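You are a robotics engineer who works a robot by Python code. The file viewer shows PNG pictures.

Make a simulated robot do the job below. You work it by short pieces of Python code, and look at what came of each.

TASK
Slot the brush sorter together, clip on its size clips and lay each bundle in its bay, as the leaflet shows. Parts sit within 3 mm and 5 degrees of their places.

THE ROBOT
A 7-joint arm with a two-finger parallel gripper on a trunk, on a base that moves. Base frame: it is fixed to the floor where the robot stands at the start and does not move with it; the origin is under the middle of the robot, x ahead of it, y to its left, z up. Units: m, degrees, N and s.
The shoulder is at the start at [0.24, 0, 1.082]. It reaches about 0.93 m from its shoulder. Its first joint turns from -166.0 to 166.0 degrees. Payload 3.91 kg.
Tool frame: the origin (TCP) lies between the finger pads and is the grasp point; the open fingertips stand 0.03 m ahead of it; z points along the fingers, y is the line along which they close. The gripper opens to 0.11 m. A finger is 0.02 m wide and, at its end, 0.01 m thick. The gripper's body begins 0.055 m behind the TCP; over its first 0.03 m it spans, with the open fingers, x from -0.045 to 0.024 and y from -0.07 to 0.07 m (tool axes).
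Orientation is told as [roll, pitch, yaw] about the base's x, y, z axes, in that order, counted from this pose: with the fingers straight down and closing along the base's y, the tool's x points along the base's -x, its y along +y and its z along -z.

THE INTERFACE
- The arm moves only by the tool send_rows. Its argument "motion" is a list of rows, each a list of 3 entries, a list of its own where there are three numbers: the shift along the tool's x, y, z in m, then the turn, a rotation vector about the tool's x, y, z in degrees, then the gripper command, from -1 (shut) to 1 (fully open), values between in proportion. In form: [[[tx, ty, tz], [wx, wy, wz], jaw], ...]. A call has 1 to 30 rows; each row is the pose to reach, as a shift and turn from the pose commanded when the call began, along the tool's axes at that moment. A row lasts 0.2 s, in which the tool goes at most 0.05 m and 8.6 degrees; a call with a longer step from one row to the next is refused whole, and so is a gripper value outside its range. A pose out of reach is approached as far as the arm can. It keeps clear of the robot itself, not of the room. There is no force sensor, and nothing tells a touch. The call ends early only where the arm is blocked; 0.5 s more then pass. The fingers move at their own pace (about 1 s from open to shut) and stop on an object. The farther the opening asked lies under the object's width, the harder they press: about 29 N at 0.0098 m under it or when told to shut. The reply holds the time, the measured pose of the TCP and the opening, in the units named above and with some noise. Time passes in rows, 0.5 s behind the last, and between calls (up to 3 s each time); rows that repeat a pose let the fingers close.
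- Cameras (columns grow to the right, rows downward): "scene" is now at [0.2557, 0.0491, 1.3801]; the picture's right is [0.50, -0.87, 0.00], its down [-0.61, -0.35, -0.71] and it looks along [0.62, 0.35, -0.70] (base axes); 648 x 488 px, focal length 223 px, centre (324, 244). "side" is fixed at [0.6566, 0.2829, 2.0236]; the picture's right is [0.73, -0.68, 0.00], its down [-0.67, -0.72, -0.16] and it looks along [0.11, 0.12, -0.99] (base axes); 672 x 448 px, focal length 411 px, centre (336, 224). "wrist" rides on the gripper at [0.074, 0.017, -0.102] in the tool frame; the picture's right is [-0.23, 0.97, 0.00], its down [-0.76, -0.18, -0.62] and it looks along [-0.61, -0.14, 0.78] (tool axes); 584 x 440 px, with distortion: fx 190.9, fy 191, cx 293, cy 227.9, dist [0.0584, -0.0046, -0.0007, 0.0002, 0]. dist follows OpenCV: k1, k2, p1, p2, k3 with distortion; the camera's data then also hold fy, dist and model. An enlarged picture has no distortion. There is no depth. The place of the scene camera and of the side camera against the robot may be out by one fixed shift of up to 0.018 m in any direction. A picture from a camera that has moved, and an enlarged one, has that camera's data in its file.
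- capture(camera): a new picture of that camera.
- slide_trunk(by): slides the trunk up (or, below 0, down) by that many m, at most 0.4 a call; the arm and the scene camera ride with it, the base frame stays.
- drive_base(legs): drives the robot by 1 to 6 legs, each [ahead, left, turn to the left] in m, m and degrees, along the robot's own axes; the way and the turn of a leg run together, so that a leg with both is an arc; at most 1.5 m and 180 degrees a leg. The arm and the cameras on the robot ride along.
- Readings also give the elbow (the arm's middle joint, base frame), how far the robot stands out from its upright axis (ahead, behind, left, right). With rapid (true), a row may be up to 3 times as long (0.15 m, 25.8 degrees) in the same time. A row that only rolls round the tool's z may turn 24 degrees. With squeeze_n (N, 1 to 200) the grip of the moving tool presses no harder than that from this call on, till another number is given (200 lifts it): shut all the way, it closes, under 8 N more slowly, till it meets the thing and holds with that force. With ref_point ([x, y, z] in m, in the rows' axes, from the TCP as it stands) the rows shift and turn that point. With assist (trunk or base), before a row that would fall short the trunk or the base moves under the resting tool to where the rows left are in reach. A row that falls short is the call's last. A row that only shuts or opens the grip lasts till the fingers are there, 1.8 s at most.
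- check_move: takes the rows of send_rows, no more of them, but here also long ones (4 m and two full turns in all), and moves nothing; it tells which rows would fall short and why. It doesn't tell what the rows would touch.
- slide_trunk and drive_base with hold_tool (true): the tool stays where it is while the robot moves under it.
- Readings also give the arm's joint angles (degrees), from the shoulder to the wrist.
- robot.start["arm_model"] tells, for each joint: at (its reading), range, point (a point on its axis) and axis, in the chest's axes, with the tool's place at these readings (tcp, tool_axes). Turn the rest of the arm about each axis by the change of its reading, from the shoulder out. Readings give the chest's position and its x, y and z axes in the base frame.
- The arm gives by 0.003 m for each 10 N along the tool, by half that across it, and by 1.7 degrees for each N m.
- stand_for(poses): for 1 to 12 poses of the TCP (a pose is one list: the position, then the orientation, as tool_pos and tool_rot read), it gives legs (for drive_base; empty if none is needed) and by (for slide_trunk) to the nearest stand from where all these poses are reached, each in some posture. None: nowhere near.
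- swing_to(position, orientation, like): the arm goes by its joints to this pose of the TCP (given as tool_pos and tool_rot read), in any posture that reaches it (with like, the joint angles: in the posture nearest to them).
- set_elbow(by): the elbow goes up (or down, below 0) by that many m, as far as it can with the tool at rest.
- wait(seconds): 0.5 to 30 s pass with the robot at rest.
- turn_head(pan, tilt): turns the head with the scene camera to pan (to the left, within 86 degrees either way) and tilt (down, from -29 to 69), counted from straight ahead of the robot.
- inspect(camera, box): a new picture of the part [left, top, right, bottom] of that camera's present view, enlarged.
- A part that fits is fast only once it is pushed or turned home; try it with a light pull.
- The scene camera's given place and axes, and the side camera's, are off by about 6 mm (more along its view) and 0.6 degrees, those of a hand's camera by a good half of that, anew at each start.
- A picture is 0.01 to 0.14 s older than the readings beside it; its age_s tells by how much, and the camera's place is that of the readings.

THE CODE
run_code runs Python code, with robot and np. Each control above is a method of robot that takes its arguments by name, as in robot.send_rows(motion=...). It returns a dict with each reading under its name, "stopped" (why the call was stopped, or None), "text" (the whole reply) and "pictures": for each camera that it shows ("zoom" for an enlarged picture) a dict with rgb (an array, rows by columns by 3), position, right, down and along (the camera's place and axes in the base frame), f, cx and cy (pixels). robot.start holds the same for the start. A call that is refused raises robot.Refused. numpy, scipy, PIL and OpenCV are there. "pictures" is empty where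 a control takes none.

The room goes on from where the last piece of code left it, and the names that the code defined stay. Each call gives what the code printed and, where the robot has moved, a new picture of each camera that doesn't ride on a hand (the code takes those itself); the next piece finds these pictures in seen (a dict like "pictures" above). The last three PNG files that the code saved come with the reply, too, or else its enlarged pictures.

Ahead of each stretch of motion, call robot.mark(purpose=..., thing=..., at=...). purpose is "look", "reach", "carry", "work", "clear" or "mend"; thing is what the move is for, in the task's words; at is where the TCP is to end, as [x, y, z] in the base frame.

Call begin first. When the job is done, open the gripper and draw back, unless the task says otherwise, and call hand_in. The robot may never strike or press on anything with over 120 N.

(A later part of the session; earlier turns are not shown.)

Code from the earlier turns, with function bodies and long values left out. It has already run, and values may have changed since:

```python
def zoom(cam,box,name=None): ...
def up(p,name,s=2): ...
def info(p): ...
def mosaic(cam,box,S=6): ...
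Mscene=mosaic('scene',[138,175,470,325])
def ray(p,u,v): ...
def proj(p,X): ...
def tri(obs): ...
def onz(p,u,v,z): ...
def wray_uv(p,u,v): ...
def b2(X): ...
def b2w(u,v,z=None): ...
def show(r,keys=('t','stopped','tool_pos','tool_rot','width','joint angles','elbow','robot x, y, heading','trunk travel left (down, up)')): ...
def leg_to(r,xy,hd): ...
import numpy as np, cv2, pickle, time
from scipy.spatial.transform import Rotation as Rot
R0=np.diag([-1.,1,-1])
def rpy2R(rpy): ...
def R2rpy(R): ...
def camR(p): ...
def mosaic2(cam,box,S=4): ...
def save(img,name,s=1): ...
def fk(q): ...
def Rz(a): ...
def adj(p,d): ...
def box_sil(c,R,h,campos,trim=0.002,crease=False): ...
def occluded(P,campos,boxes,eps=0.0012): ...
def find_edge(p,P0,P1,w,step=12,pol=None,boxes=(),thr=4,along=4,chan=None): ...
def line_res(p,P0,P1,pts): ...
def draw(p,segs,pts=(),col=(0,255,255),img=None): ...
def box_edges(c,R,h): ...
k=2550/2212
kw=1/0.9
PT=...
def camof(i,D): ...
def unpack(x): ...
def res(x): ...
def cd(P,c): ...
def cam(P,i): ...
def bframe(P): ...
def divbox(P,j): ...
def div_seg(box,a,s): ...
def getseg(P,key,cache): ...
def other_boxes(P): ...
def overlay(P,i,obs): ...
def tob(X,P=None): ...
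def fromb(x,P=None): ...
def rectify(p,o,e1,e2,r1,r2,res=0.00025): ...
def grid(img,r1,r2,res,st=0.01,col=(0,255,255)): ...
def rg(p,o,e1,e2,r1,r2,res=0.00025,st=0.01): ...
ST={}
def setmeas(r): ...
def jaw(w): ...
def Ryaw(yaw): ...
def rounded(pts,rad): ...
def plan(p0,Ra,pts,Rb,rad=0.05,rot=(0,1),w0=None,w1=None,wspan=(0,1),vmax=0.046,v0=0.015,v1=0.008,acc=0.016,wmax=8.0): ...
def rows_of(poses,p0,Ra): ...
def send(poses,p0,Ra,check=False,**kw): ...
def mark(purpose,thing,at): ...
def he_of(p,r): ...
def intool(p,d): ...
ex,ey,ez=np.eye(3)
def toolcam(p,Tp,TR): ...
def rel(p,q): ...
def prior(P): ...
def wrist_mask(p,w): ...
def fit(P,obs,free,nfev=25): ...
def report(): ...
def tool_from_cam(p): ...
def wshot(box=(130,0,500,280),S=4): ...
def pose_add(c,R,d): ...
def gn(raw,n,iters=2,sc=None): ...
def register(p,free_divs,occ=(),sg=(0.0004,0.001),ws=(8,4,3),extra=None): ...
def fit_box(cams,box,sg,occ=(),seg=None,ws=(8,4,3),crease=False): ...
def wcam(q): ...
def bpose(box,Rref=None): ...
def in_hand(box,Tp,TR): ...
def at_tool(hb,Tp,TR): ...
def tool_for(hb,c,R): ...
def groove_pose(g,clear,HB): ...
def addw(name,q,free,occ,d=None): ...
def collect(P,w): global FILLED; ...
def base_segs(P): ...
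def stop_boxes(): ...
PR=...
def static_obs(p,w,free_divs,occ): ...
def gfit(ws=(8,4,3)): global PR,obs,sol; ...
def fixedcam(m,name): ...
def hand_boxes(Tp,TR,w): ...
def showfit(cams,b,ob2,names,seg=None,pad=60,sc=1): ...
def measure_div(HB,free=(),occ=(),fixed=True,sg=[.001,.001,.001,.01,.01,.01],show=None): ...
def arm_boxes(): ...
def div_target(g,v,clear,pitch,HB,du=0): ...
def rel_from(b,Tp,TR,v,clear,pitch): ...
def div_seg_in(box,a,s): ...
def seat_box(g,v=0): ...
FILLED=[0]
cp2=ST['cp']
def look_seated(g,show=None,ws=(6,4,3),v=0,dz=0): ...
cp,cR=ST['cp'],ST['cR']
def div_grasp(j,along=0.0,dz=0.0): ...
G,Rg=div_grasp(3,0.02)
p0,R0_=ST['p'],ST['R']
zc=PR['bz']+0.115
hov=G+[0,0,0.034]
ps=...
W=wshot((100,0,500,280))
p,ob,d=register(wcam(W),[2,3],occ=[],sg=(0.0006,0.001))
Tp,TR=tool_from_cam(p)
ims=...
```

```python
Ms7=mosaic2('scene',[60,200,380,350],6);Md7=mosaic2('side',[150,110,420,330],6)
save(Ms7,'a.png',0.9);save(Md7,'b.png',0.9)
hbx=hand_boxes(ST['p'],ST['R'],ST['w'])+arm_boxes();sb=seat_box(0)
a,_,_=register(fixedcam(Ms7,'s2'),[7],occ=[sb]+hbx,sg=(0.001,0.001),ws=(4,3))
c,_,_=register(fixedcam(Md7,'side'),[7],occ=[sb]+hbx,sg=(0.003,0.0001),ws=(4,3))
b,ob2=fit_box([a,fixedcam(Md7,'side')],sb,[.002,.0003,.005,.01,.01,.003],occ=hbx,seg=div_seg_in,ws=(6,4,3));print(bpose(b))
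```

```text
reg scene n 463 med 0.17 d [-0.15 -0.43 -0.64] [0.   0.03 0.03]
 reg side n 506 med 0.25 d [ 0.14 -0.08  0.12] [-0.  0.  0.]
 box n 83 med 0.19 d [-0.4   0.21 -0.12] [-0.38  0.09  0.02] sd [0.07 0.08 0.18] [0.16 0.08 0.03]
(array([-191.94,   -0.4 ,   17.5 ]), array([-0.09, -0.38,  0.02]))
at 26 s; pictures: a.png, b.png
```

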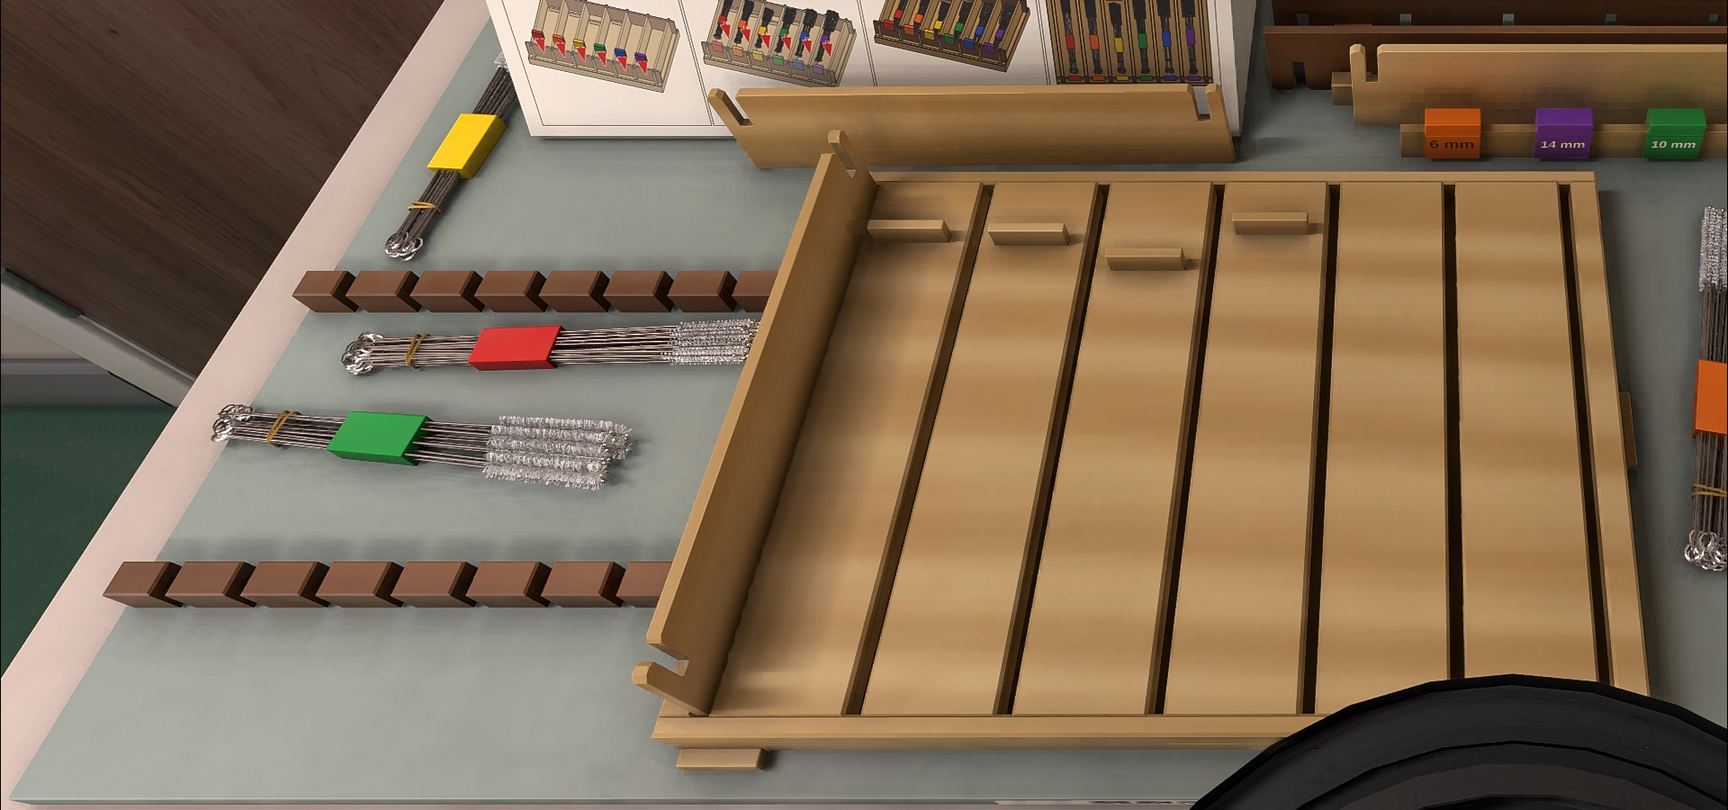

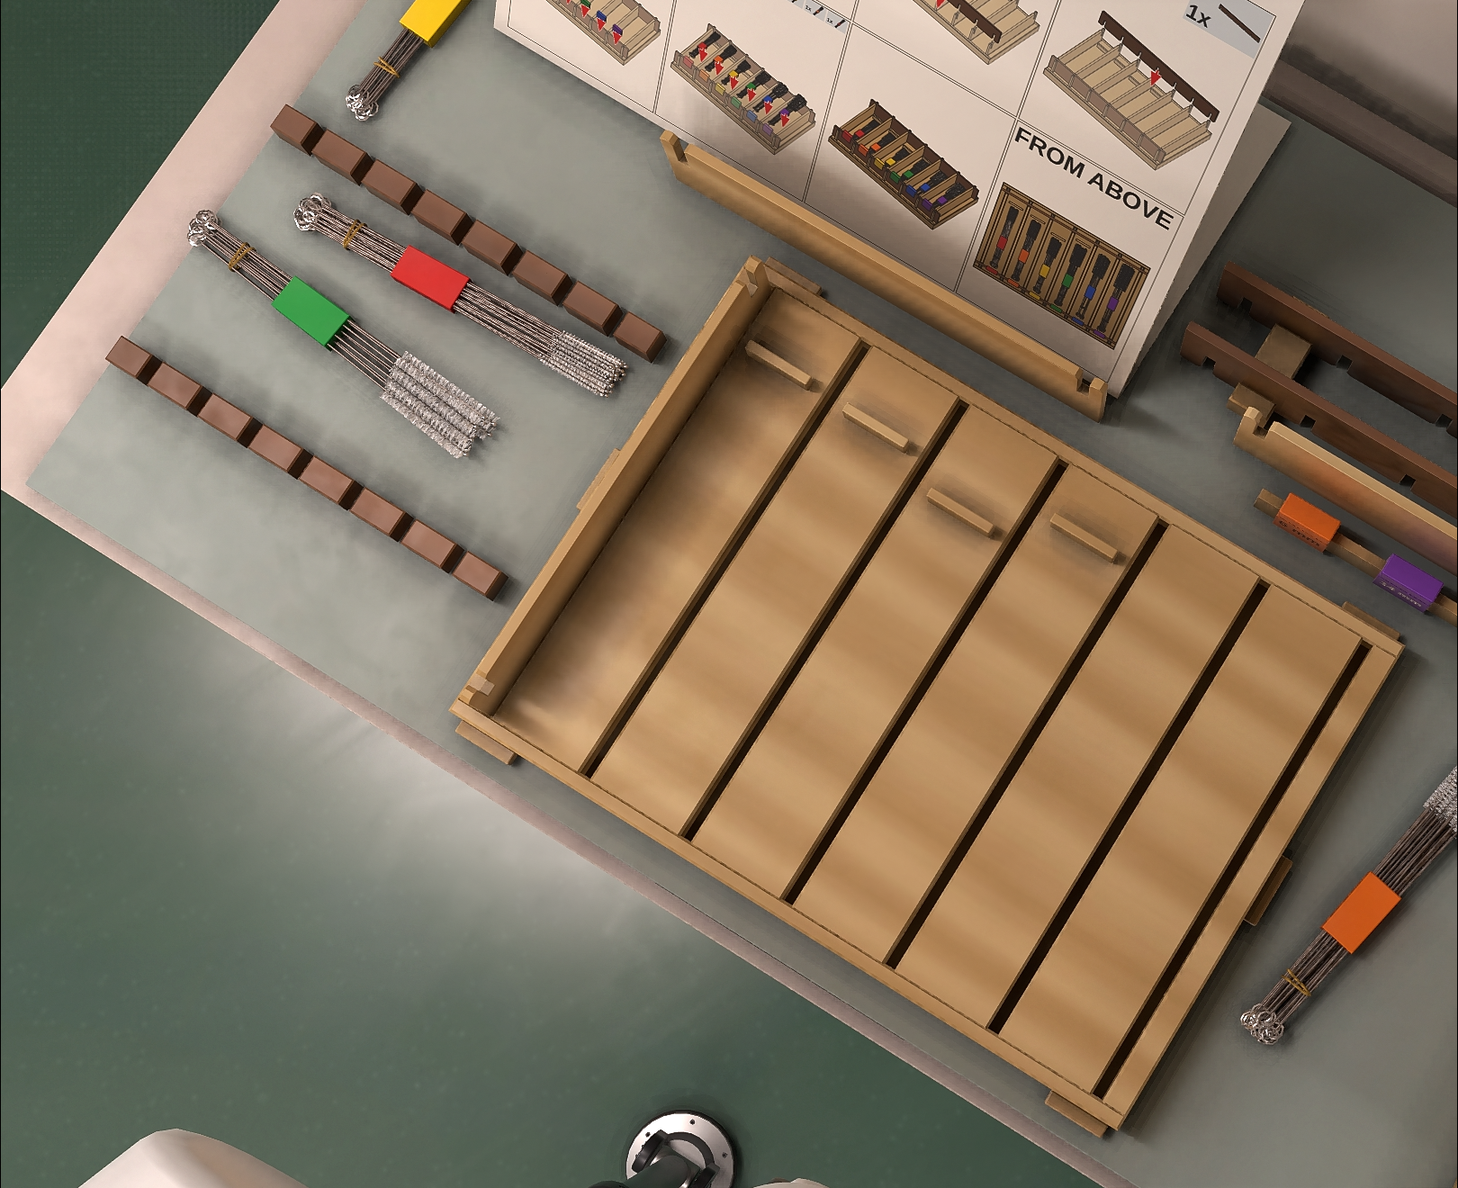

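```python
lib=r'''
def go(poses,check=False,**kw):
    """poses are in the space of the commanded pose, which is tracked in ST['TC']"""
    p0,Ra=ST['TC']
    r=send(poses,p0,Ra,check=check,**kw)
    if not check: ST['TC']=(ST['cp'],ST['cR'])
    return r
def err_of(Tp,TR): return Tp-ST['TC'][0],TR@ST['TC'][1].T
def comp(P,R,E): return P-E[0],E[1].T@R
E0=(np.zeros(3),np.eye(3))
def showE(E):
    R=bframe(PR)[1];return (E[0]@R*1e3).round(2),(Rot.from_matrix(E[1]).as_rotvec(degrees=True)@R).round(2)
# outline models: polygon (x,z) extruded over +-t
def poly_edges(poly,t,skip=()):
    E=[];n=len(poly);P=np.array(poly,float)
    N=[]
    for i in range(n):
        d=P[(i+1)%n]-P[i];N.append(np.array([d[1],0,-d[0]])/np.hypot(*d))
    for i in range(n):
        a,b=P[i],P[(i+1)%n]
        if np.hypot(*(b-a))>0.005:
            u=(b-a)/np.hypot(*(b-a))*0.0012
            for s in(-1,1): E.append((np.array([a[0]+u[0],s*t,a[1]+u[1]]),np.array([b[0]-u[0],s*t,b[1]-u[1]]),N[i],np.array([0,s,0.])))
    return E
def div_model():
    L=0.1397;H=0.0317;a,b=0.1242,0.1312;c=0.002;f=0.0066
    poly=[(-L,-H),(L,-H),(L,H-.003),(L-c,H),(b+c,H),(b,H-.003),(b,f),(a,f),(a,H-.003),(a-c,H),(-a+c,H),(-a,H-.003),(-a,f),(-b,f),(-b,H-.003),(-b-c,H),(-L+c,H),(-L,H-.003)]
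    bx=[(np.array([0,0,(f-H)/2]),np.array([L,.0029,(f+H)/2])),(np.array([0,0,(f+H)/2]),np.array([a,.0029,(H-f)/2]))]+[(np.array([s*(L+b)/2,0,(f+H)/2]),np.array([(L-b)/2,.0029,(H-f)/2])) for s in(-1,1)]
    return dict(E=poly_edges(poly,0.0029),boxes=bx,h=np.array([L,.0029,H]))
DIV=div_model()
def model_boxes(M,c,R): return [(c+R@a,R,h) for a,h in M['boxes']]
def vis_edges(M,c,R,p):
    l=R.T@(p['position']-c);out=[]
    for k_,(A,B,n1,n2) in enumerate(M['E']):
        v1,v2=(l-A)@n1>0,(l-A)@n2>0
        if v1 or v2: out.append((k_,v1!=v2))
    return out
def gradimg(p):
    if 'G' not in p:
        f=cv2.GaussianBlur(p['rgb'].astype(np.float32),(0,0),1.0)
        p['G']=(cv2.Sobel(f,-1,1,0)/8,cv2.Sobel(f,-1,0,1)/8)
    return p['G']
def sample_model(M,c,R,p,occ,step=4,only=None):
    """visible sample points (model frame) and tangents"""
    own=[(a,b,h-0.0003) for a,b,h in model_boxes(M,c,R)];Ps=[];Ts=[]
    for k_,sil in vis_edges(M,c,R,p):
        A,B=M['E'][k_][:2]
        if only is not None and not only(A,B): continue
        n=int(np.clip(np.linalg.norm(proj(p,c+R@A)-proj(p,c+R@B))/step,2,25))
        P=A+np.outer((np.arange(n)+.5)/n,B-A);Pw=c+P@R.T
        ok=~occluded(Pw,p['position'],own+list(occ))&((Pw-p['position'])@p['along']>0.03)
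        uv=proj(p,Pw);H,W=p['rgb'].shape[:2];ok&=(uv[:,0]>15)&(uv[:,1]>15)&(uv[:,0]<W-15)&(uv[:,1]<H-15)
        if 'mask' in p:
            ci=np.clip(uv.astype(int),0,[W-1,H-1]);ok&=p['mask'][ci[:,1],ci[:,0]]
        Ps.append(P[ok]);Ts.append(np.tile((B-A)/np.linalg.norm(B-A),(ok.sum(),1)))
    return (np.vstack(Ps),np.vstack(Ts)) if Ps else (np.zeros((0,3)),np.zeros((0,3)))
def score_model(p,P,T,c,R):
    if not len(P): return 0.
    gx,gy=gradimg(p);a=proj(p,c+P@R.T);t=proj(p,c+(P+T*1e-4)@R.T)-a;t/=np.linalg.norm(t,axis=1)[:,None]
    x,y=(a[:,0:1]-.5).astype(np.float32),(a[:,1:2]-.5).astype(np.float32)
    g=-cv2.remap(gx,x,y,1)[:,0]*t[:,1:2]+cv2.remap(gy,x,y,1)[:,0]*t[:,0:1]
    return np.sqrt(np.linalg.norm(g,axis=1)).sum()
def scan(M,c,R,cams,occ,axis,rng,only=None):
    S=[sample_model(M,c,R,p,occ,only=only) for p in cams]
    sc=np.array([[score_model(p,P,T,c+R[:,axis]*d,R) for d in rng] for p,(P,T) in zip(cams,S)])
    return sc
def fit_model(M,c0,Rb,cams,sg,occ=(),ws=(3,2.5),crease=0.5,quiet=False):
    d=np.zeros(6)
    def Bx(d): return c0+Rb@d[:3],Rb@Rot.from_rotvec(d[3:]).as_matrix()
    for w in ws:
        ob=[];c,R=Bx(d);own=[(a,b,h-0.0003) for a,b,h in model_boxes(M,c,R)]
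        for ci,p in enumerate(cams):
            for k_,sil in vis_edges(M,c,R,p):
                if not sil and (not crease or p.get('cam')=='wrist'): continue
                A,B=M['E'][k_][:2];L=np.linalg.norm(B-A)
                pts=find_edge(p,c+R@A,c+R@B,w*(1.6 if p.get('cam')=='wrist' else 0.75),step=16 if L>0.1 else 5,boxes=own+list(occ),thr=3)
                if len(pts): ob.append((ci,k_,1. if sil else crease,pts))
        d0=d.copy()
        def raw(x):
            c,R=Bx(d0+x);return np.concatenate([wt*line_res(cams[ci],c+R@M['E'][k_][0],c+R@M['E'][k_][1],pts) for ci,k_,wt,pts in ob])/0.6,3*(d0+x)/np.array(sg)
        x,sd,e=gn(raw,6);d=d0+x
    if not quiet: print(' fit n',len(e),'med',np.median(np.abs(e*.6)).round(2),'d',(d[:3]*1e3).round(2),np.degrees(d[3:]).round(2),'sd',(sd[:3]*1e3).round(2),np.degrees(sd[3:]).round(2))
    return (*Bx(d),M['h']),ob
def showm(M,b,ob,cams,name,which=None,pad=40,H=800):
    ims=[];c,R=b[:2]
    for ci,p in enumerate(cams):
        if which is not None and ci not in which: continue
        im=draw(p,[(c+R@M['E'][k_][0],c+R@M['E'][k_][1]) for c_,k_,_,_ in ob if c_==ci],[o_[3] for o_ in ob if o_[0]==ci])
        X=np.array([e[0] for e in box_edges(*b)]+[e[1] for e in box_edges(*b)]);X=X[(X-p['position'])@p['along']>0.02]
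        uv=proj(p,X);lo=np.maximum(uv.min(0)-pad,0).astype(int);hi=(uv.max(0)+pad).astype(int);im=im[lo[1]:hi[1],lo[0]:hi[0]]
        s=min(H/im.shape[0],900/im.shape[1]);im=cv2.resize(im,None,fx=s,fy=s,interpolation=cv2.INTER_AREA if s<1 else cv2.INTER_CUBIC)
        ims.append(np.pad(im,((0,max(0,H-im.shape[0])),(0,4),(0,0)))[:H])
    save(np.hstack(ims),name)
def base_box():
    o,R=bframe(PR);return (fromb([0,0,-0.013]),R,np.array([PR['Lu'],PR['Lv'],0.0125]))
def seated(): return [seat_box(g) for g in FILLED]
def fixed_views(occ,sbox=(170,180,400,350),dbox=(225,140,420,330)):
    ms=mosaic2('scene',list(sbox),6);md=mosaic2('side',list(dbox),6)
    a,_,_=register(fixedcam(ms,'s2'),[],occ=occ,sg=(0.001,0.001),ws=(4,3))
    return [a,fixedcam(md,'side')]
def measure_div(HB,show='a.png',free=()):
    W=wshot((100,0,500,280));hb=at_tool(HB,ST['p'],ST['R'])
    p,ob,d=register(wcam(W),list(free),occ=[hb]+seated(),sg=(0.0006,0.001),ws=(10,5,3))
    Tp,TR=tool_from_cam(p);hb=at_tool(HB,Tp,TR);rb=hand_boxes(Tp,TR,ST['w'])+arm_boxes()+seated()
    cams=[p]+fixed_views(rb+[hb]);occ=rb+[base_box()]
    b,_=fit_model(DIV,hb[0],hb[1],[p],[1e-5,.002,1e-5,.005,1e-5,.01],occ,ws=(6,3),quiet=True)
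    rng=np.arange(-0.005,0.00501,0.0002);sc=scan(DIV,b[0],b[1],cams[1:],occ,0,rng,only=lambda A,B:abs(A[0]-B[0])<1e-4)
    print(' scan best mm',(rng[sc.argmax(1)]*1e3).round(1),(rng[sc.sum(0).argmax()]*1e3).round(1))
    b,ob2=fit_model(DIV,b[0]+b[1][:,0]*rng[sc.sum(0).argmax()],b[1],cams,[.001,.001,.001,.01,.01,.01],occ)
    H2=in_hand(b,Tp,TR)
    Rr=bframe(PR)[1];Rref=Rr@Rz(90 if b[1][:,0]@Rr[:,1]>0 else -90)
    print(' pose',*bpose(b,Rref),'in hand',(H2[0]*1e3).round(2),Rot.from_matrix(H2[1]@HB[1].T).as_rotvec(degrees=True).round(2),'E',*showE(err_of(Tp,TR)))
    if show: showm(DIV,b,ob2,cams,show)
    ST['W']=W;ST['Wd']=d;ST['cams']=cams
    return Tp,TR,H2,b
'''
exec(lib);open('lib5.py','w').write(lib)
ST['TC']=(Tp.copy(),TR.copy());off=Tp-ST['p']
G=G+[0,0,0.001]
ps=plan(*ST['TC'],[G],Rg,w1=0.014,v0=0.008,v1=0.005,acc=0.008);ps+=[(G,Rg,0.0)]
mark('reach','second divider',G)
r=go(ps)
assert 0.004<ST['w']<0.0065
def grasp_hb(box,off=np.zeros(3),y=0.0006):
    H=in_hand(box,ST['p']+off,ST['R']);rv=Rot.from_matrix(H[1]@R0.T).as_rotvec()
    flip=Rz(180) if abs(rv[2])>1.5 else np.eye(3)
    rv=Rot.from_matrix(H[1]@flip@R0.T).as_rotvec()
    return np.array([H[0][0],y,H[0][2]]),Rot.from_rotvec([np.radians(-0.15),rv[1],0]).as_matrix()@R0,H[2]
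HB=grasp_hb(divbox(PR,3),off);print(HB[0])
def carry_div(g,HB,E,lift,thing,via=None,rot=(0.2,0.8)):
    P1,R1=comp(*div_target(g,0.003,0.0085,1.4,HB),E);p0,Ra=ST['TC']
    zc=max(p0[2]+lift,P1[2]+0.03)
    pts=[np.r_[p0[:2],zc]]+([np.r_[fromb([*v_,0])[:2],zc] for v_ in via] if via else [])+[np.r_[P1[:2],zc],P1]
    ps=plan(p0,Ra,pts,R1,rad=[0.02]+[0.1]*(len(pts)-3)+[0.03],rot=rot,w1=0.0,v1=0.003,acc=0.010,v0=0.012)
    mark('carry',thing,P1-[0,0,0.022]);return go(ps)
r=carry_div(1,HB,E0,0.095,'second divider')
Tp,TR,HB,b=measure_div(HB)
```

```text
t 27.7 tcp [0.3974 0.029  0.0392] rot [0.0, -0.4, 15.8] w 0.0053 err mm [-0.3 -1.1  0.5] deg [0.4  0.   0.12] q [101.9, 87.9, -88.1, 121.8, -90.8, 92.4, -160.4] elb [ 0.49 -0.32  0.23] trunk 0.085
[0.0187 0.0006 0.0336]
t 31.7 tcp [-0.1272  0.0215  0.0728] rot [-0.2, -2.0, 15.6] w 0.0053 err mm [ 0.1  0.8 -1.5] deg [ 0.2  -0.05 -0.02] q [22.5, 105.2, -91.4, 125.5, -80.3, 80.7, -77.8] elb [0.23 0.05 0.33] trunk 0.085
 reg wrist n 372 med 0.1 d [-0.05  0.12 -1.43] [-0.02 -0.09  0.07]
 reg scene n 219 med 0.15 d [-0.08 -0.82 -0.55] [0.01 0.01 0.06]
 scan best mm [0.6 0.2] 0.4
 fit n 230 med 0.1 d [0.15 0.07 0.5 ] [-0.05  0.01  0.01] sd [0.05 0.02 0.09] [0.02 0.07 0.02]
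 pose [-127.63    3.67   40.22] [ 1.63 -0.05 -0.14] in hand [18.14  0.55 33.15] [0.   0.01 0.01] E [ 0.14 -0.   -0.34] [ 0.23 -0.05 -0.12]
at 32 s; pictures: scene, side, a.png
```

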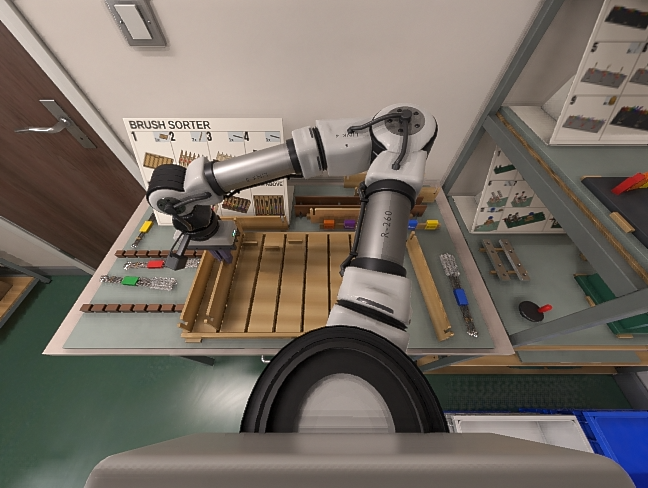

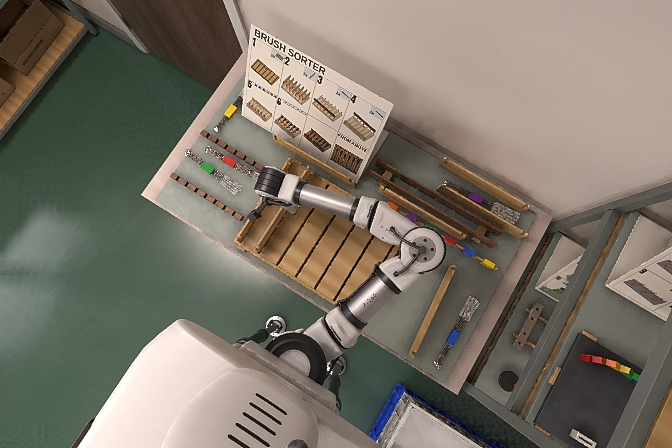

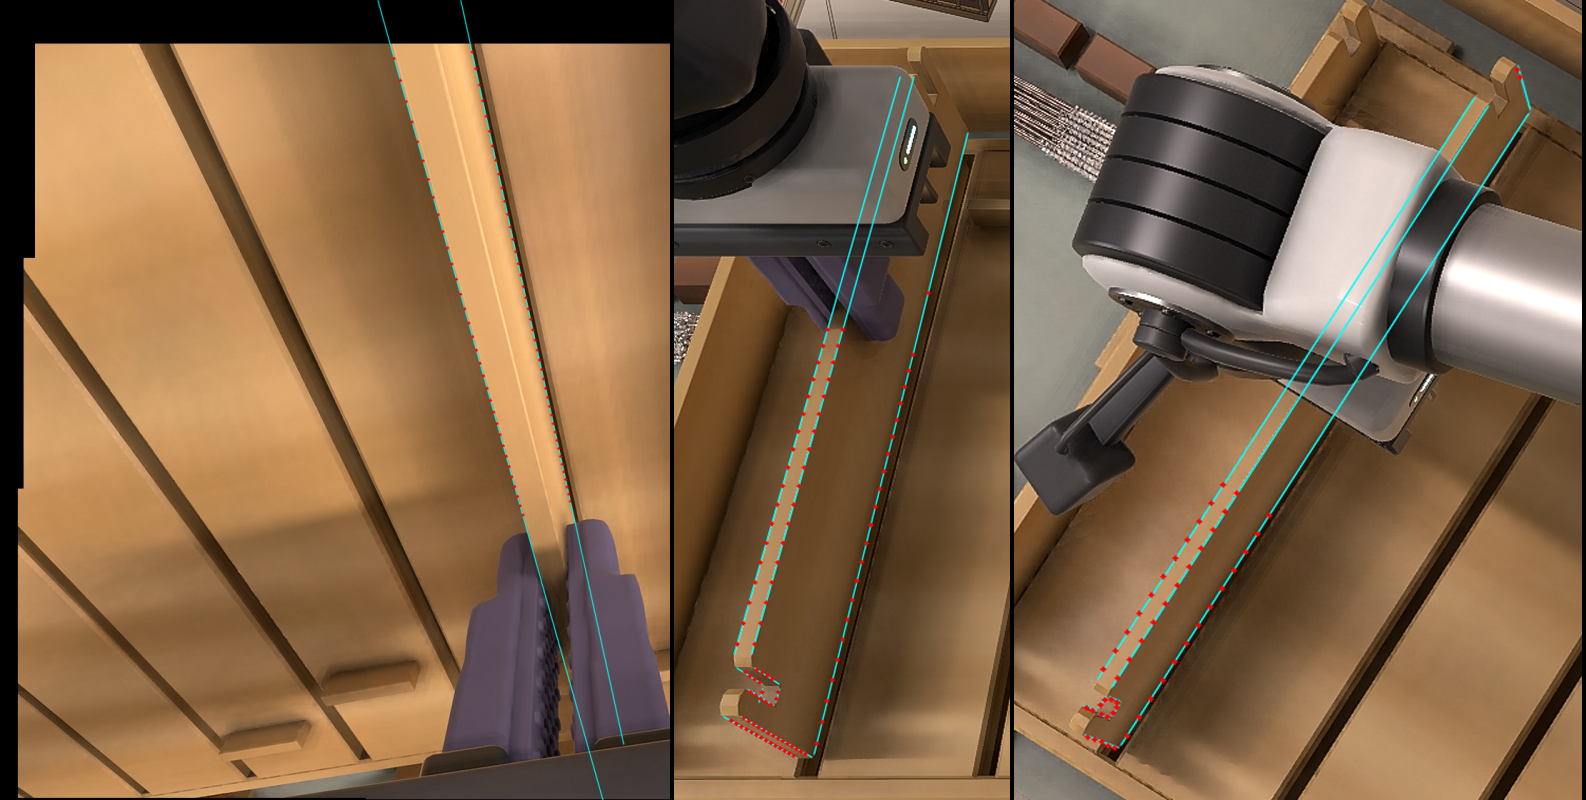

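```python
def insert_div(g,HB,E,thing,pre=-0.0033):
    seq=[(0.003,0.005,1.4),(0.0025,0.002,1.4),(0.0015,0.0002,1.4),(-0.001,-0.0002,1.4),(pre,-0.0006,1.3),(pre,-0.002,0.9),(pre+.0005,-0.004,0.4),(-0.002,-0.007,0),(-0.001,-0.011,0),(-0.0005,-0.014,0),(-0.0005,-0.0158,0)]
    ps=[(*comp(*div_target(g,v,c,ph,HB),E),0.0) for v,c,ph in seq]
    mark('carry',thing,ps[-1][0]);return go(ps)
def check_seated(g,show='a.png',wrist=True):
    sb=seat_box(g);oth=[seat_box(k_) for k_ in FILLED if k_!=g];cams=[]
    if g not in FILLED: FILLED.append(g)
    if wrist:
        W=wshot((100,0,500,280));p,ob,d=register(wcam(W),[],occ=[sb]+oth,sg=(0.0006,0.001),ws=(10,5,3));Tp,TR=tool_from_cam(p);cams=[p];print(' tcp',tob(Tp),'E',*showE(err_of(Tp,TR)))
    rb=hand_boxes(ST['p'],ST['R'],ST['w'])+arm_boxes()+oth
    cams+=fixed_views(rb+[sb]);occ=rb+[base_box()]
    rng=np.arange(-0.002,0.016,0.0003);sc=scan(DIV,sb[0]+[0,0,0.0004],sb[1],cams[-2:],occ,2,rng,only=lambda A,B:A[2]>0 and B[2]>0)
    print(' z scan mm',(rng[sc.argmax(1)]*1e3).round(1))
    b,ob2=fit_model(DIV,sb[0]+[0,0,0.0004+rng[sc.sum(0).argmax()]],sb[1],cams,[.001,.0005,.002,.015,.01,.003],occ)
    print(' seat error',((tob(b[0])-tob(sb[0]))*1e3).round(2),bpose(b)[1])
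    if show: showm(DIV,b,ob2,cams,show,H=600)
    return b
EH=err_of(Tp,TR)
r=insert_div(1,HB,EH,'second divider')
b=check_seated(1)
```

```text
t 34.1 tcp [-0.1276  0.0177  0.0517] rot [0.0, -0.4, 15.6] w 0.0053 err mm [-0.1  0.3  2.3] deg [ 0.23  0.1  -0.16] q [22.0, 103.2, -94.2, 125.4, -81.9, 79.2, -77.9] elb [0.23 0.06 0.32] trunk 0.085
 reg wrist n 280 med 0.09 d [-0.28 -0.2   0.35] [-0.02 -0.02  0.06]
 tcp [-0.1273  0.0178  0.0513] E [0.2  0.35 1.9 ] [ 0.2   0.04 -0.24]
 reg scene n 196 med 0.16 d [-0.08 -0.74 -0.57] [0.01 0.02 0.05]
 z scan mm [-0.2  0.7]
 fit n 142 med 0.13 d [-0.09 -0.1   0.13] [-0.07 -0.   -0.02] sd [0.06 0.1  0.13] [0.17 0.1  0.03]
 seat error [ 0.1  -0.09  0.33] [ 0.   -0.07 -0.02]
at 34 s; pictures: scene, side, a.png
```

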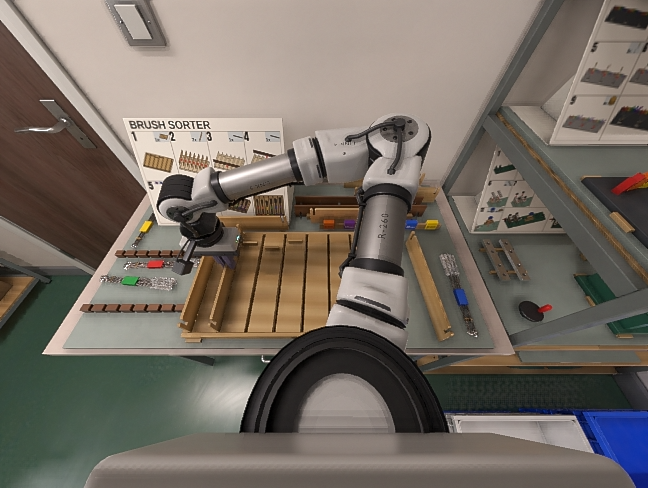

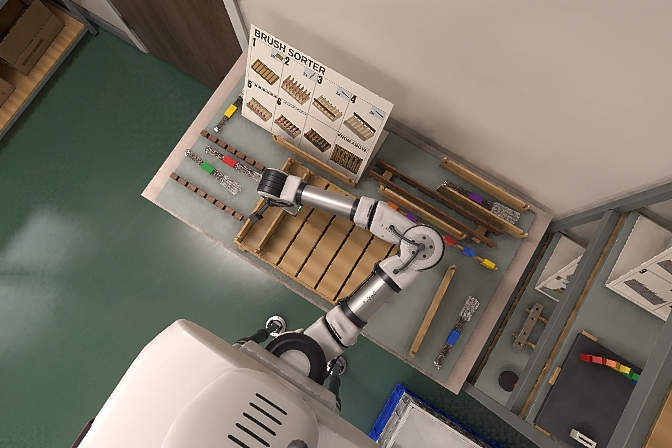

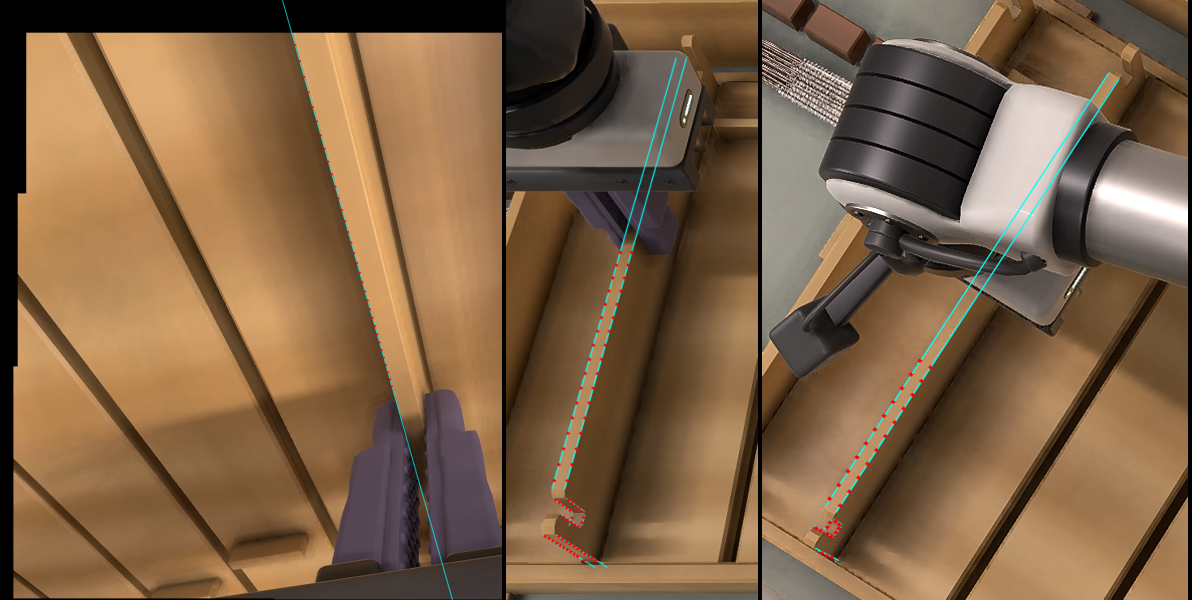

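```python
def release_and_reach(G,Rg,thing,w_rel=0.020,w_go=0.020,zc=0.115,hover=0.036,via=None,rot=(0.15,0.8),E=E0,check=False):
    p0,Ra=ST['TC'];ps=[(p0,Ra,w_rel)]
    zc=PR['bz']+zc;hov,Rg2=comp(G+[0,0,hover],Rg,E)
    pts=[np.r_[p0[:2],zc]]+([np.r_[fromb([*v_,0])[:2],zc] for v_ in via] if via else [])+[np.r_[hov[:2],zc],hov]
    p2=plan(p0,Ra,pts,Rg2,rad=[0.03]+[0.1]*(len(pts)-3)+[0.035],rot=rot,w0=w_rel,w1=w_go,wspan=(0.3,0.7),v1=0.004,acc=0.012)
    if check: return go(p2,check=True)
    mark('clear',ST.get('thing','divider'),p0);go(ps)
    mark('reach',thing,G);ST['thing']=thing;return go(p2)
def hover_div(j,show='a.png',free=None):
    W=wshot((100,0,500,280));db=divbox(PR,j)
    p,ob,d=register(wcam(W),free or [j],occ=seated(),sg=(0.0008,0.001),ws=(10,5,3));Tp,TR=tool_from_cam(p)
    print(' tcp',tob(Tp),R2rpy(TR),'E',*showE(err_of(Tp,TR)),'n on divider',sum(len(o_[3]) for o_ in ob if o_[0][0]=='d' and o_[0][1]==j))
    if show: save(draw(p,[o_[1:3] for o_ in ob],[o_[3] for o_ in ob]),show,0.6)
    ST['W']=W;ST['Wd']=d;return Tp,TR
ST['thing']='second divider'
G,Rg=div_grasp(2,0.0)
r=release_and_reach(G,Rg,'third divider')
Tp,TR=hover_div(2)
```

```text
t 34.8 tcp [-0.1269  0.0182  0.0495] rot [0.0, -0.2, 15.6] w 0.0201 err mm [0.6 0.8 0.1] deg [ 0.03  0.1  -0.16] q [22.0, 103.1, -94.3, 125.4, -82.0, 79.1, -77.8] elb [0.23 0.06 0.32] trunk 0.085
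t 38.5 tcp [ 0.3742 -0.0164  0.0732] rot [0.1, -0.4, 19.6] w 0.0201 err mm [-0.9 -0.6 -0.5] deg [ 0.39  0.13 -0.13] q [108.0, 87.1, -81.8, 130.8, -86.9, 97.7, -161.3] elb [ 0.48 -0.36  0.23] trunk 0.085
 reg wrist n 152 med 0.1 d [ 0.26  0.47 -0.58] [-0.    0.01 -0.01]
 tcp [ 0.3739 -0.0163  0.074 ] [ 0.0465 -0.423  19.6289] E [-1.15 -0.6   0.23] [ 0.42  0.08 -0.1 ] n on divider 91
at 38 s; pictures: scene, side, a.png
```

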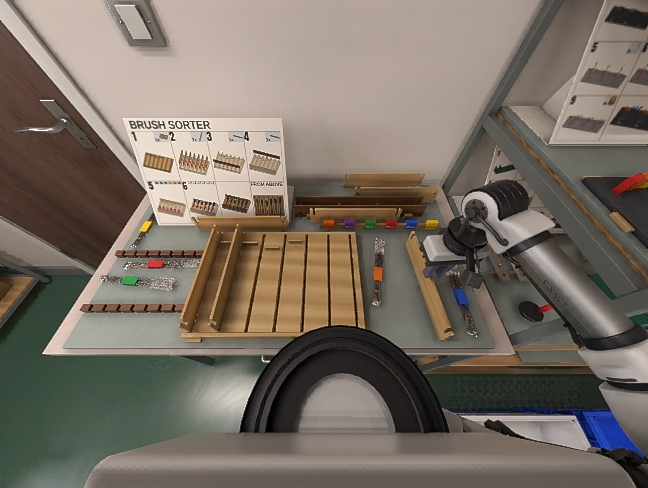

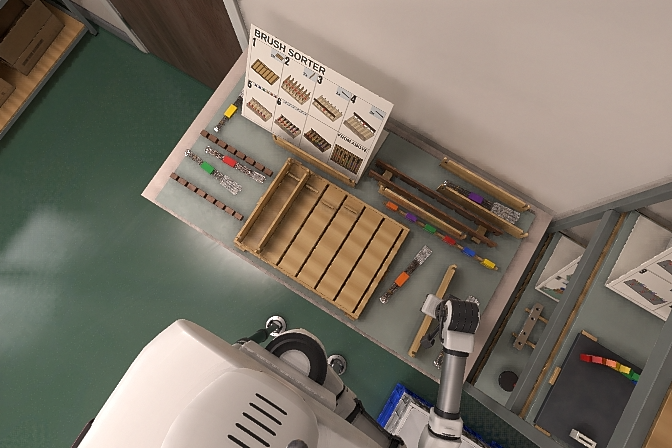

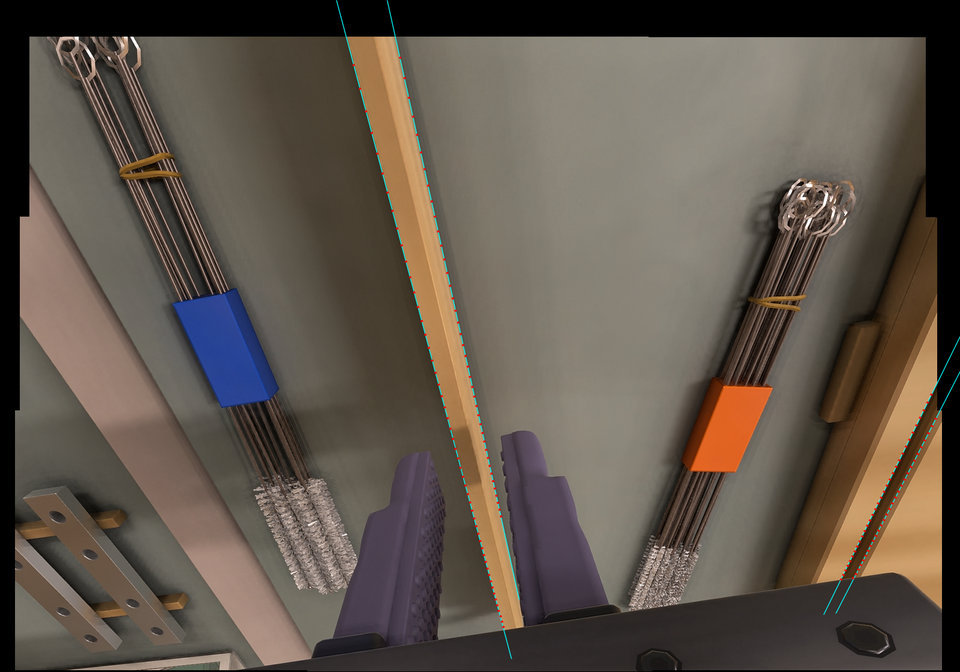

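```python
def pick_div(j,G,Rg,Tp,TR,thing,w=0.020):
    E=err_of(Tp,TR);off=Tp-ST['p'];Gc,Rc=comp(G,Rg,(E[0],np.eye(3)))
    p0,Ra=ST['TC']
    ps=plan(p0,Ra,[np.r_[Gc[:2],p0[2]-0.012],Gc],Rc,rad=0.01,rot=(0,0.5),w1=w,v0=0.008,v1=0.005,acc=0.008);ps+=[(Gc,Rc,0.0)]
    mark('reach',thing,G);go(ps)
    assert 0.004<ST['w']<0.0065
    HB=grasp_hb(divbox(PR,j),off);print(HB[0]);return HB
HB=pick_div(2,G,Rg,Tp,TR,'third divider')
r=carry_div(2,HB,EH,0.07,'third divider')
Tp,TR,HB,b=measure_div(HB)
```

```text
t 40.2 tcp [ 0.3765 -0.0163  0.0371] rot [0.1, -0.4, 19.6] w 0.005 err mm [ 0.3 -1.2 -0.4] deg [ 0.39  0.13 -0.13] q [108.5, 84.8, -87.2, 130.8, -92.2, 95.0, -161.9] elb [ 0.48 -0.36  0.21] trunk 0.085
[-0.0004  0.0006  0.0318]
t 43.6 tcp [-0.0641  0.0017  0.0719] rot [-0.1, -1.7, 15.9] w 0.005 err mm [-0.6  0.1 -0.3] deg [ 0.13 -0.    0.16] q [33.9, 102.9, -88.3, 135.3, -81.4, 82.5, -79.1] elb [0.29 0.03 0.32] trunk 0.085
 reg wrist n 345 med 0.11 d [-0.16  0.64 -0.7 ] [-0.07 -0.07  0.06]
 reg scene n 197 med 0.17 d [-0.09 -0.81 -0.85] [0.01 0.02 0.05]
 scan best mm [ 0.2 -0.2] -0.0
 fit n 205 med 0.14 d [0.16 0.07 0.42] [-0.05  0.09  0.01] sd [0.06 0.02 0.12] [0.02 0.09 0.02]
 pose [-64.24   3.33  41.64] [1.32 0.02 0.21] in hand [-0.53  0.54 31.34] [ 0.01  0.09 -0.03] E [-0.22  0.18  0.75] [ 0.25 -0.02  0.06]
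at 44 s; pictures: scene, side, a.png
```

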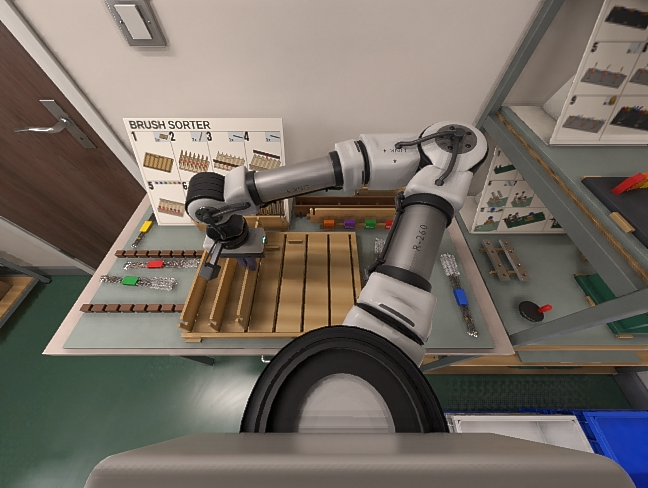

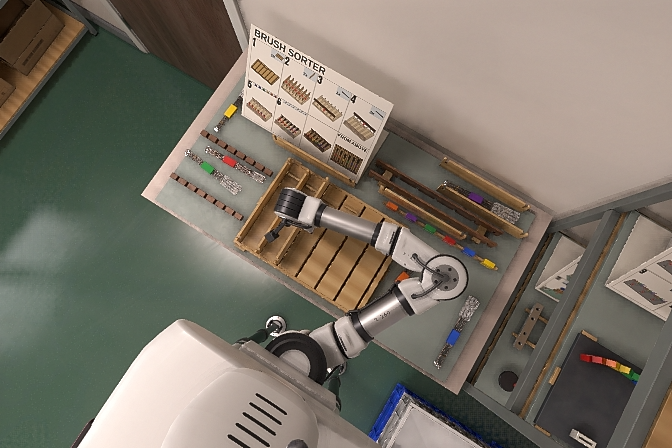

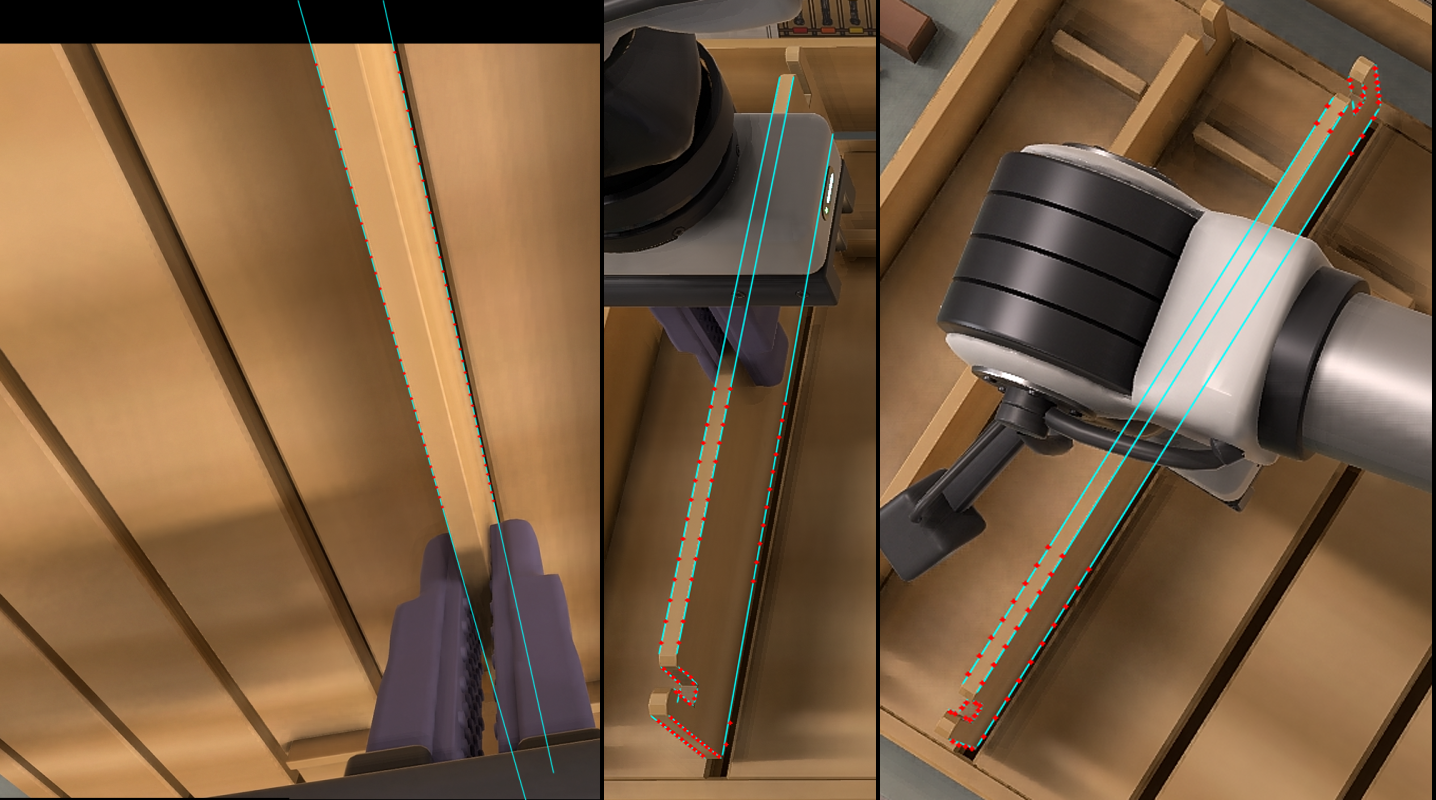

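```python
EH=err_of(Tp,TR)
r=insert_div(2,HB,EH,'third divider')
b=check_seated(2)
z1=zoom('side',[205,0,317,74]);z2=zoom('scene',[50,80,158,161]);z3=zoom('side',[530,170,642,244])
save(np.hstack([z1['rgb'],z2['rgb'][:448]]),'b.png');save(Mscene['rgb'][:150,400:640],'c.png',3)
```

```text
t 46.0 tcp [-0.0627 -0.0006  0.0477] rot [0.0, -0.6, 15.4] w 0.005 err mm [0.5 0.8 1.3] deg [ 0.35  0.12 -0.13] q [33.5, 101.0, -91.9, 135.5, -84.2, 80.8, -78.5] elb [0.29 0.03 0.31] trunk 0.085
 reg wrist n 244 med 0.14 d [ 0.29  0.45 -0.66] [-0.   -0.01 -0.  ]
 tcp [-0.0629 -0.0006  0.0485] E [0.27 0.84 2.1 ] [ 0.38  0.08 -0.14]
 reg scene n 164 med 0.2 d [-0.03 -0.17 -1.4 ] [-0.    0.02  0.04]
 z scan mm [-1.1 -0.8]
 fit n 137 med 0.14 d [-0.85 -0.12  1.16] [ 0.46 -0.01 -0.01] sd [0.08 0.09 0.16] [0.16 0.11 0.02]
 seat error [ 0.12 -0.85  0.46] [ 0.01  0.46 -0.01]
at 46 s; pictures: scene, side, a.png, b.png, c.png
```

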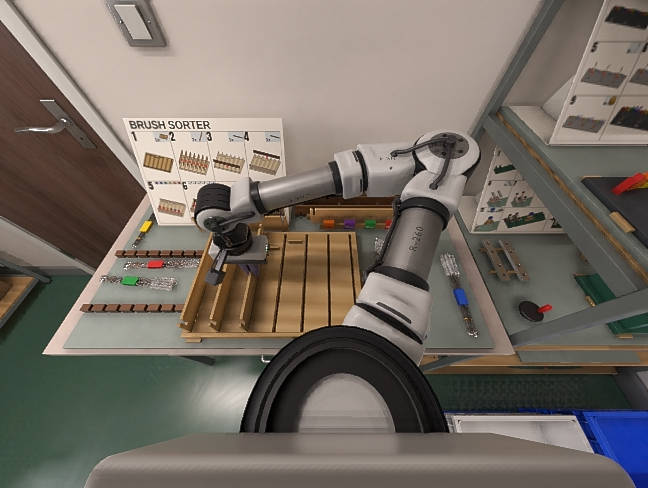

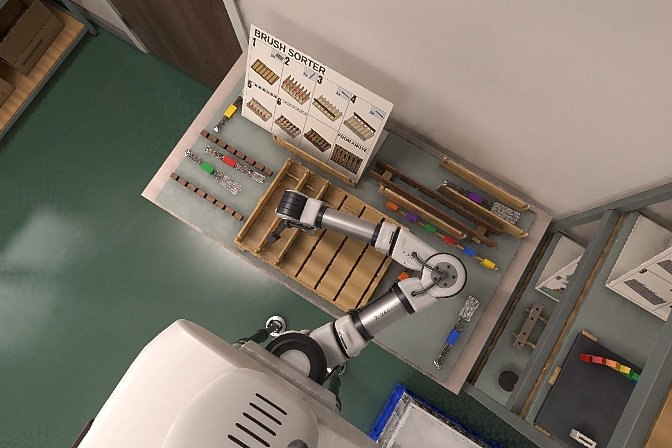

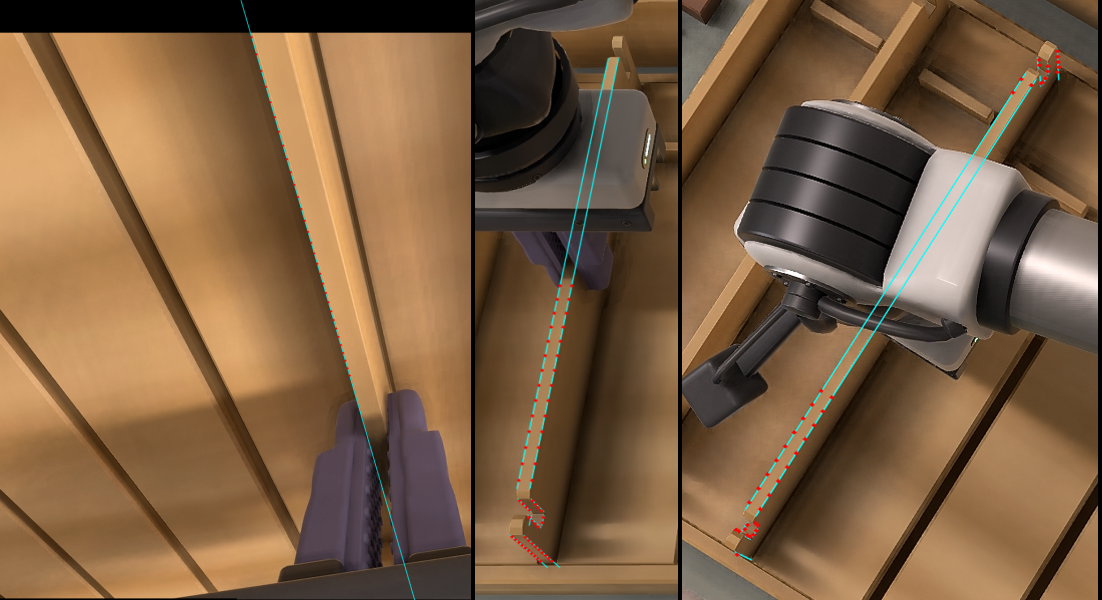

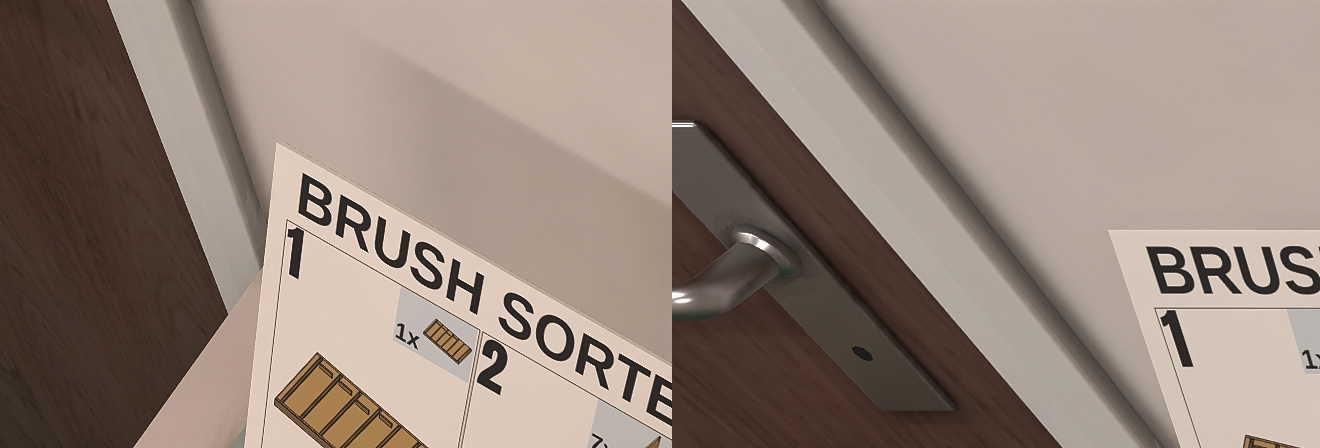

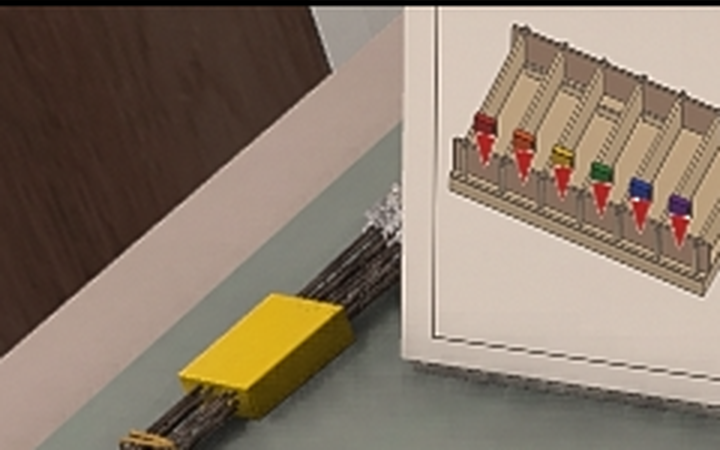

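```python
zs=fixedcam(z1,'side');zc_=fixedcam(z2,'s2');s0=cam(PR,'s0');s2=cam(PR,'s2');sd=cam(PR,'side')
def vline(obs):
    A=[];bb=[]
    for p,uvs in obs:
        for uv in uvs:
            d=ray(p,*uv)[:2];d/=np.linalg.norm(d);n=np.array([-d[1],d[0]]);A.append(n);bb.append(n@p['position'][:2])
    x=np.linalg.lstsq(np.array(A),np.array(bb),rcond=None)[0];return tob([*x,0])[:2],(np.array(A)@x-bb).round(4)
print('frame edge',vline([(zs,[(107,0),(226,305)]),(zc_,[(8,0),(390,447)]),(s0,[(400+310/3,5/3),(400+331/3,24)])]))
print('wall junction',vline([(zs,[(198,0),(250,170)]),(zc_,[(148,0),(488,400)])]))
for nm,ob in dict(leafTR={'side':(1348*k,129*k),'s2':(1454,46)},leafBL=PT['leafBL'],leafBR={'side':(1156*k,540*k),'s2':(1380+119,690),'w2':(1489*kw,538*kw)},tBR={'side':(2175*k,711*k),'s0':(1822,155)}).items():
    X,e=tri([(cam(PR,i),*uv) for i,uv in ob.items()]);print(nm,tob(X),e)
print('leafTL',tob(tri([(zs,277,142),(zc_,1109-672,230)])[0]))
G,Rg=div_grasp(7,0.0,0.004);print(tob(G),R2rpy(Rg))
# the gripper body, from the scene picture at the start of this stand
Tp2,TR2=tool_from_cam(cam(PR,'w2'))
save(rg(s2,Tp2+TR2[:,0]*0.024,-TR2[:,1],-TR2[:,2],(-0.1,0.1),(-0.04,0.16),0.00025,0.01),'a.png')
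```

```text
frame edge (array([-0.6121,  0.4331]), array([-0.0002,  0.0003, -0.0003, -0.0001,  0.0004, -0.0002]))
wall junction (array([-0.522 ,  0.4117]), array([ 0.0015, -0.0009, -0.0058,  0.0053]))
leafTR [0.0043 0.3423 0.2384] [0.0002 0.0002]
leafBL [-0.4149  0.1913 -0.0202] [0.0006 0.0005 0.0006]
leafBR [ 0.0046  0.1928 -0.0221] [0.0006 0.0001 0.0005]
tBR [ 0.5596  0.4201 -0.0412] [0.0008 0.0008]
leafTL [-0.4162  0.3426  0.2367]
[-0.1377  0.1758  0.0417] [  0.       0.     -73.5827]
at 46 s; pictures: a.png
```

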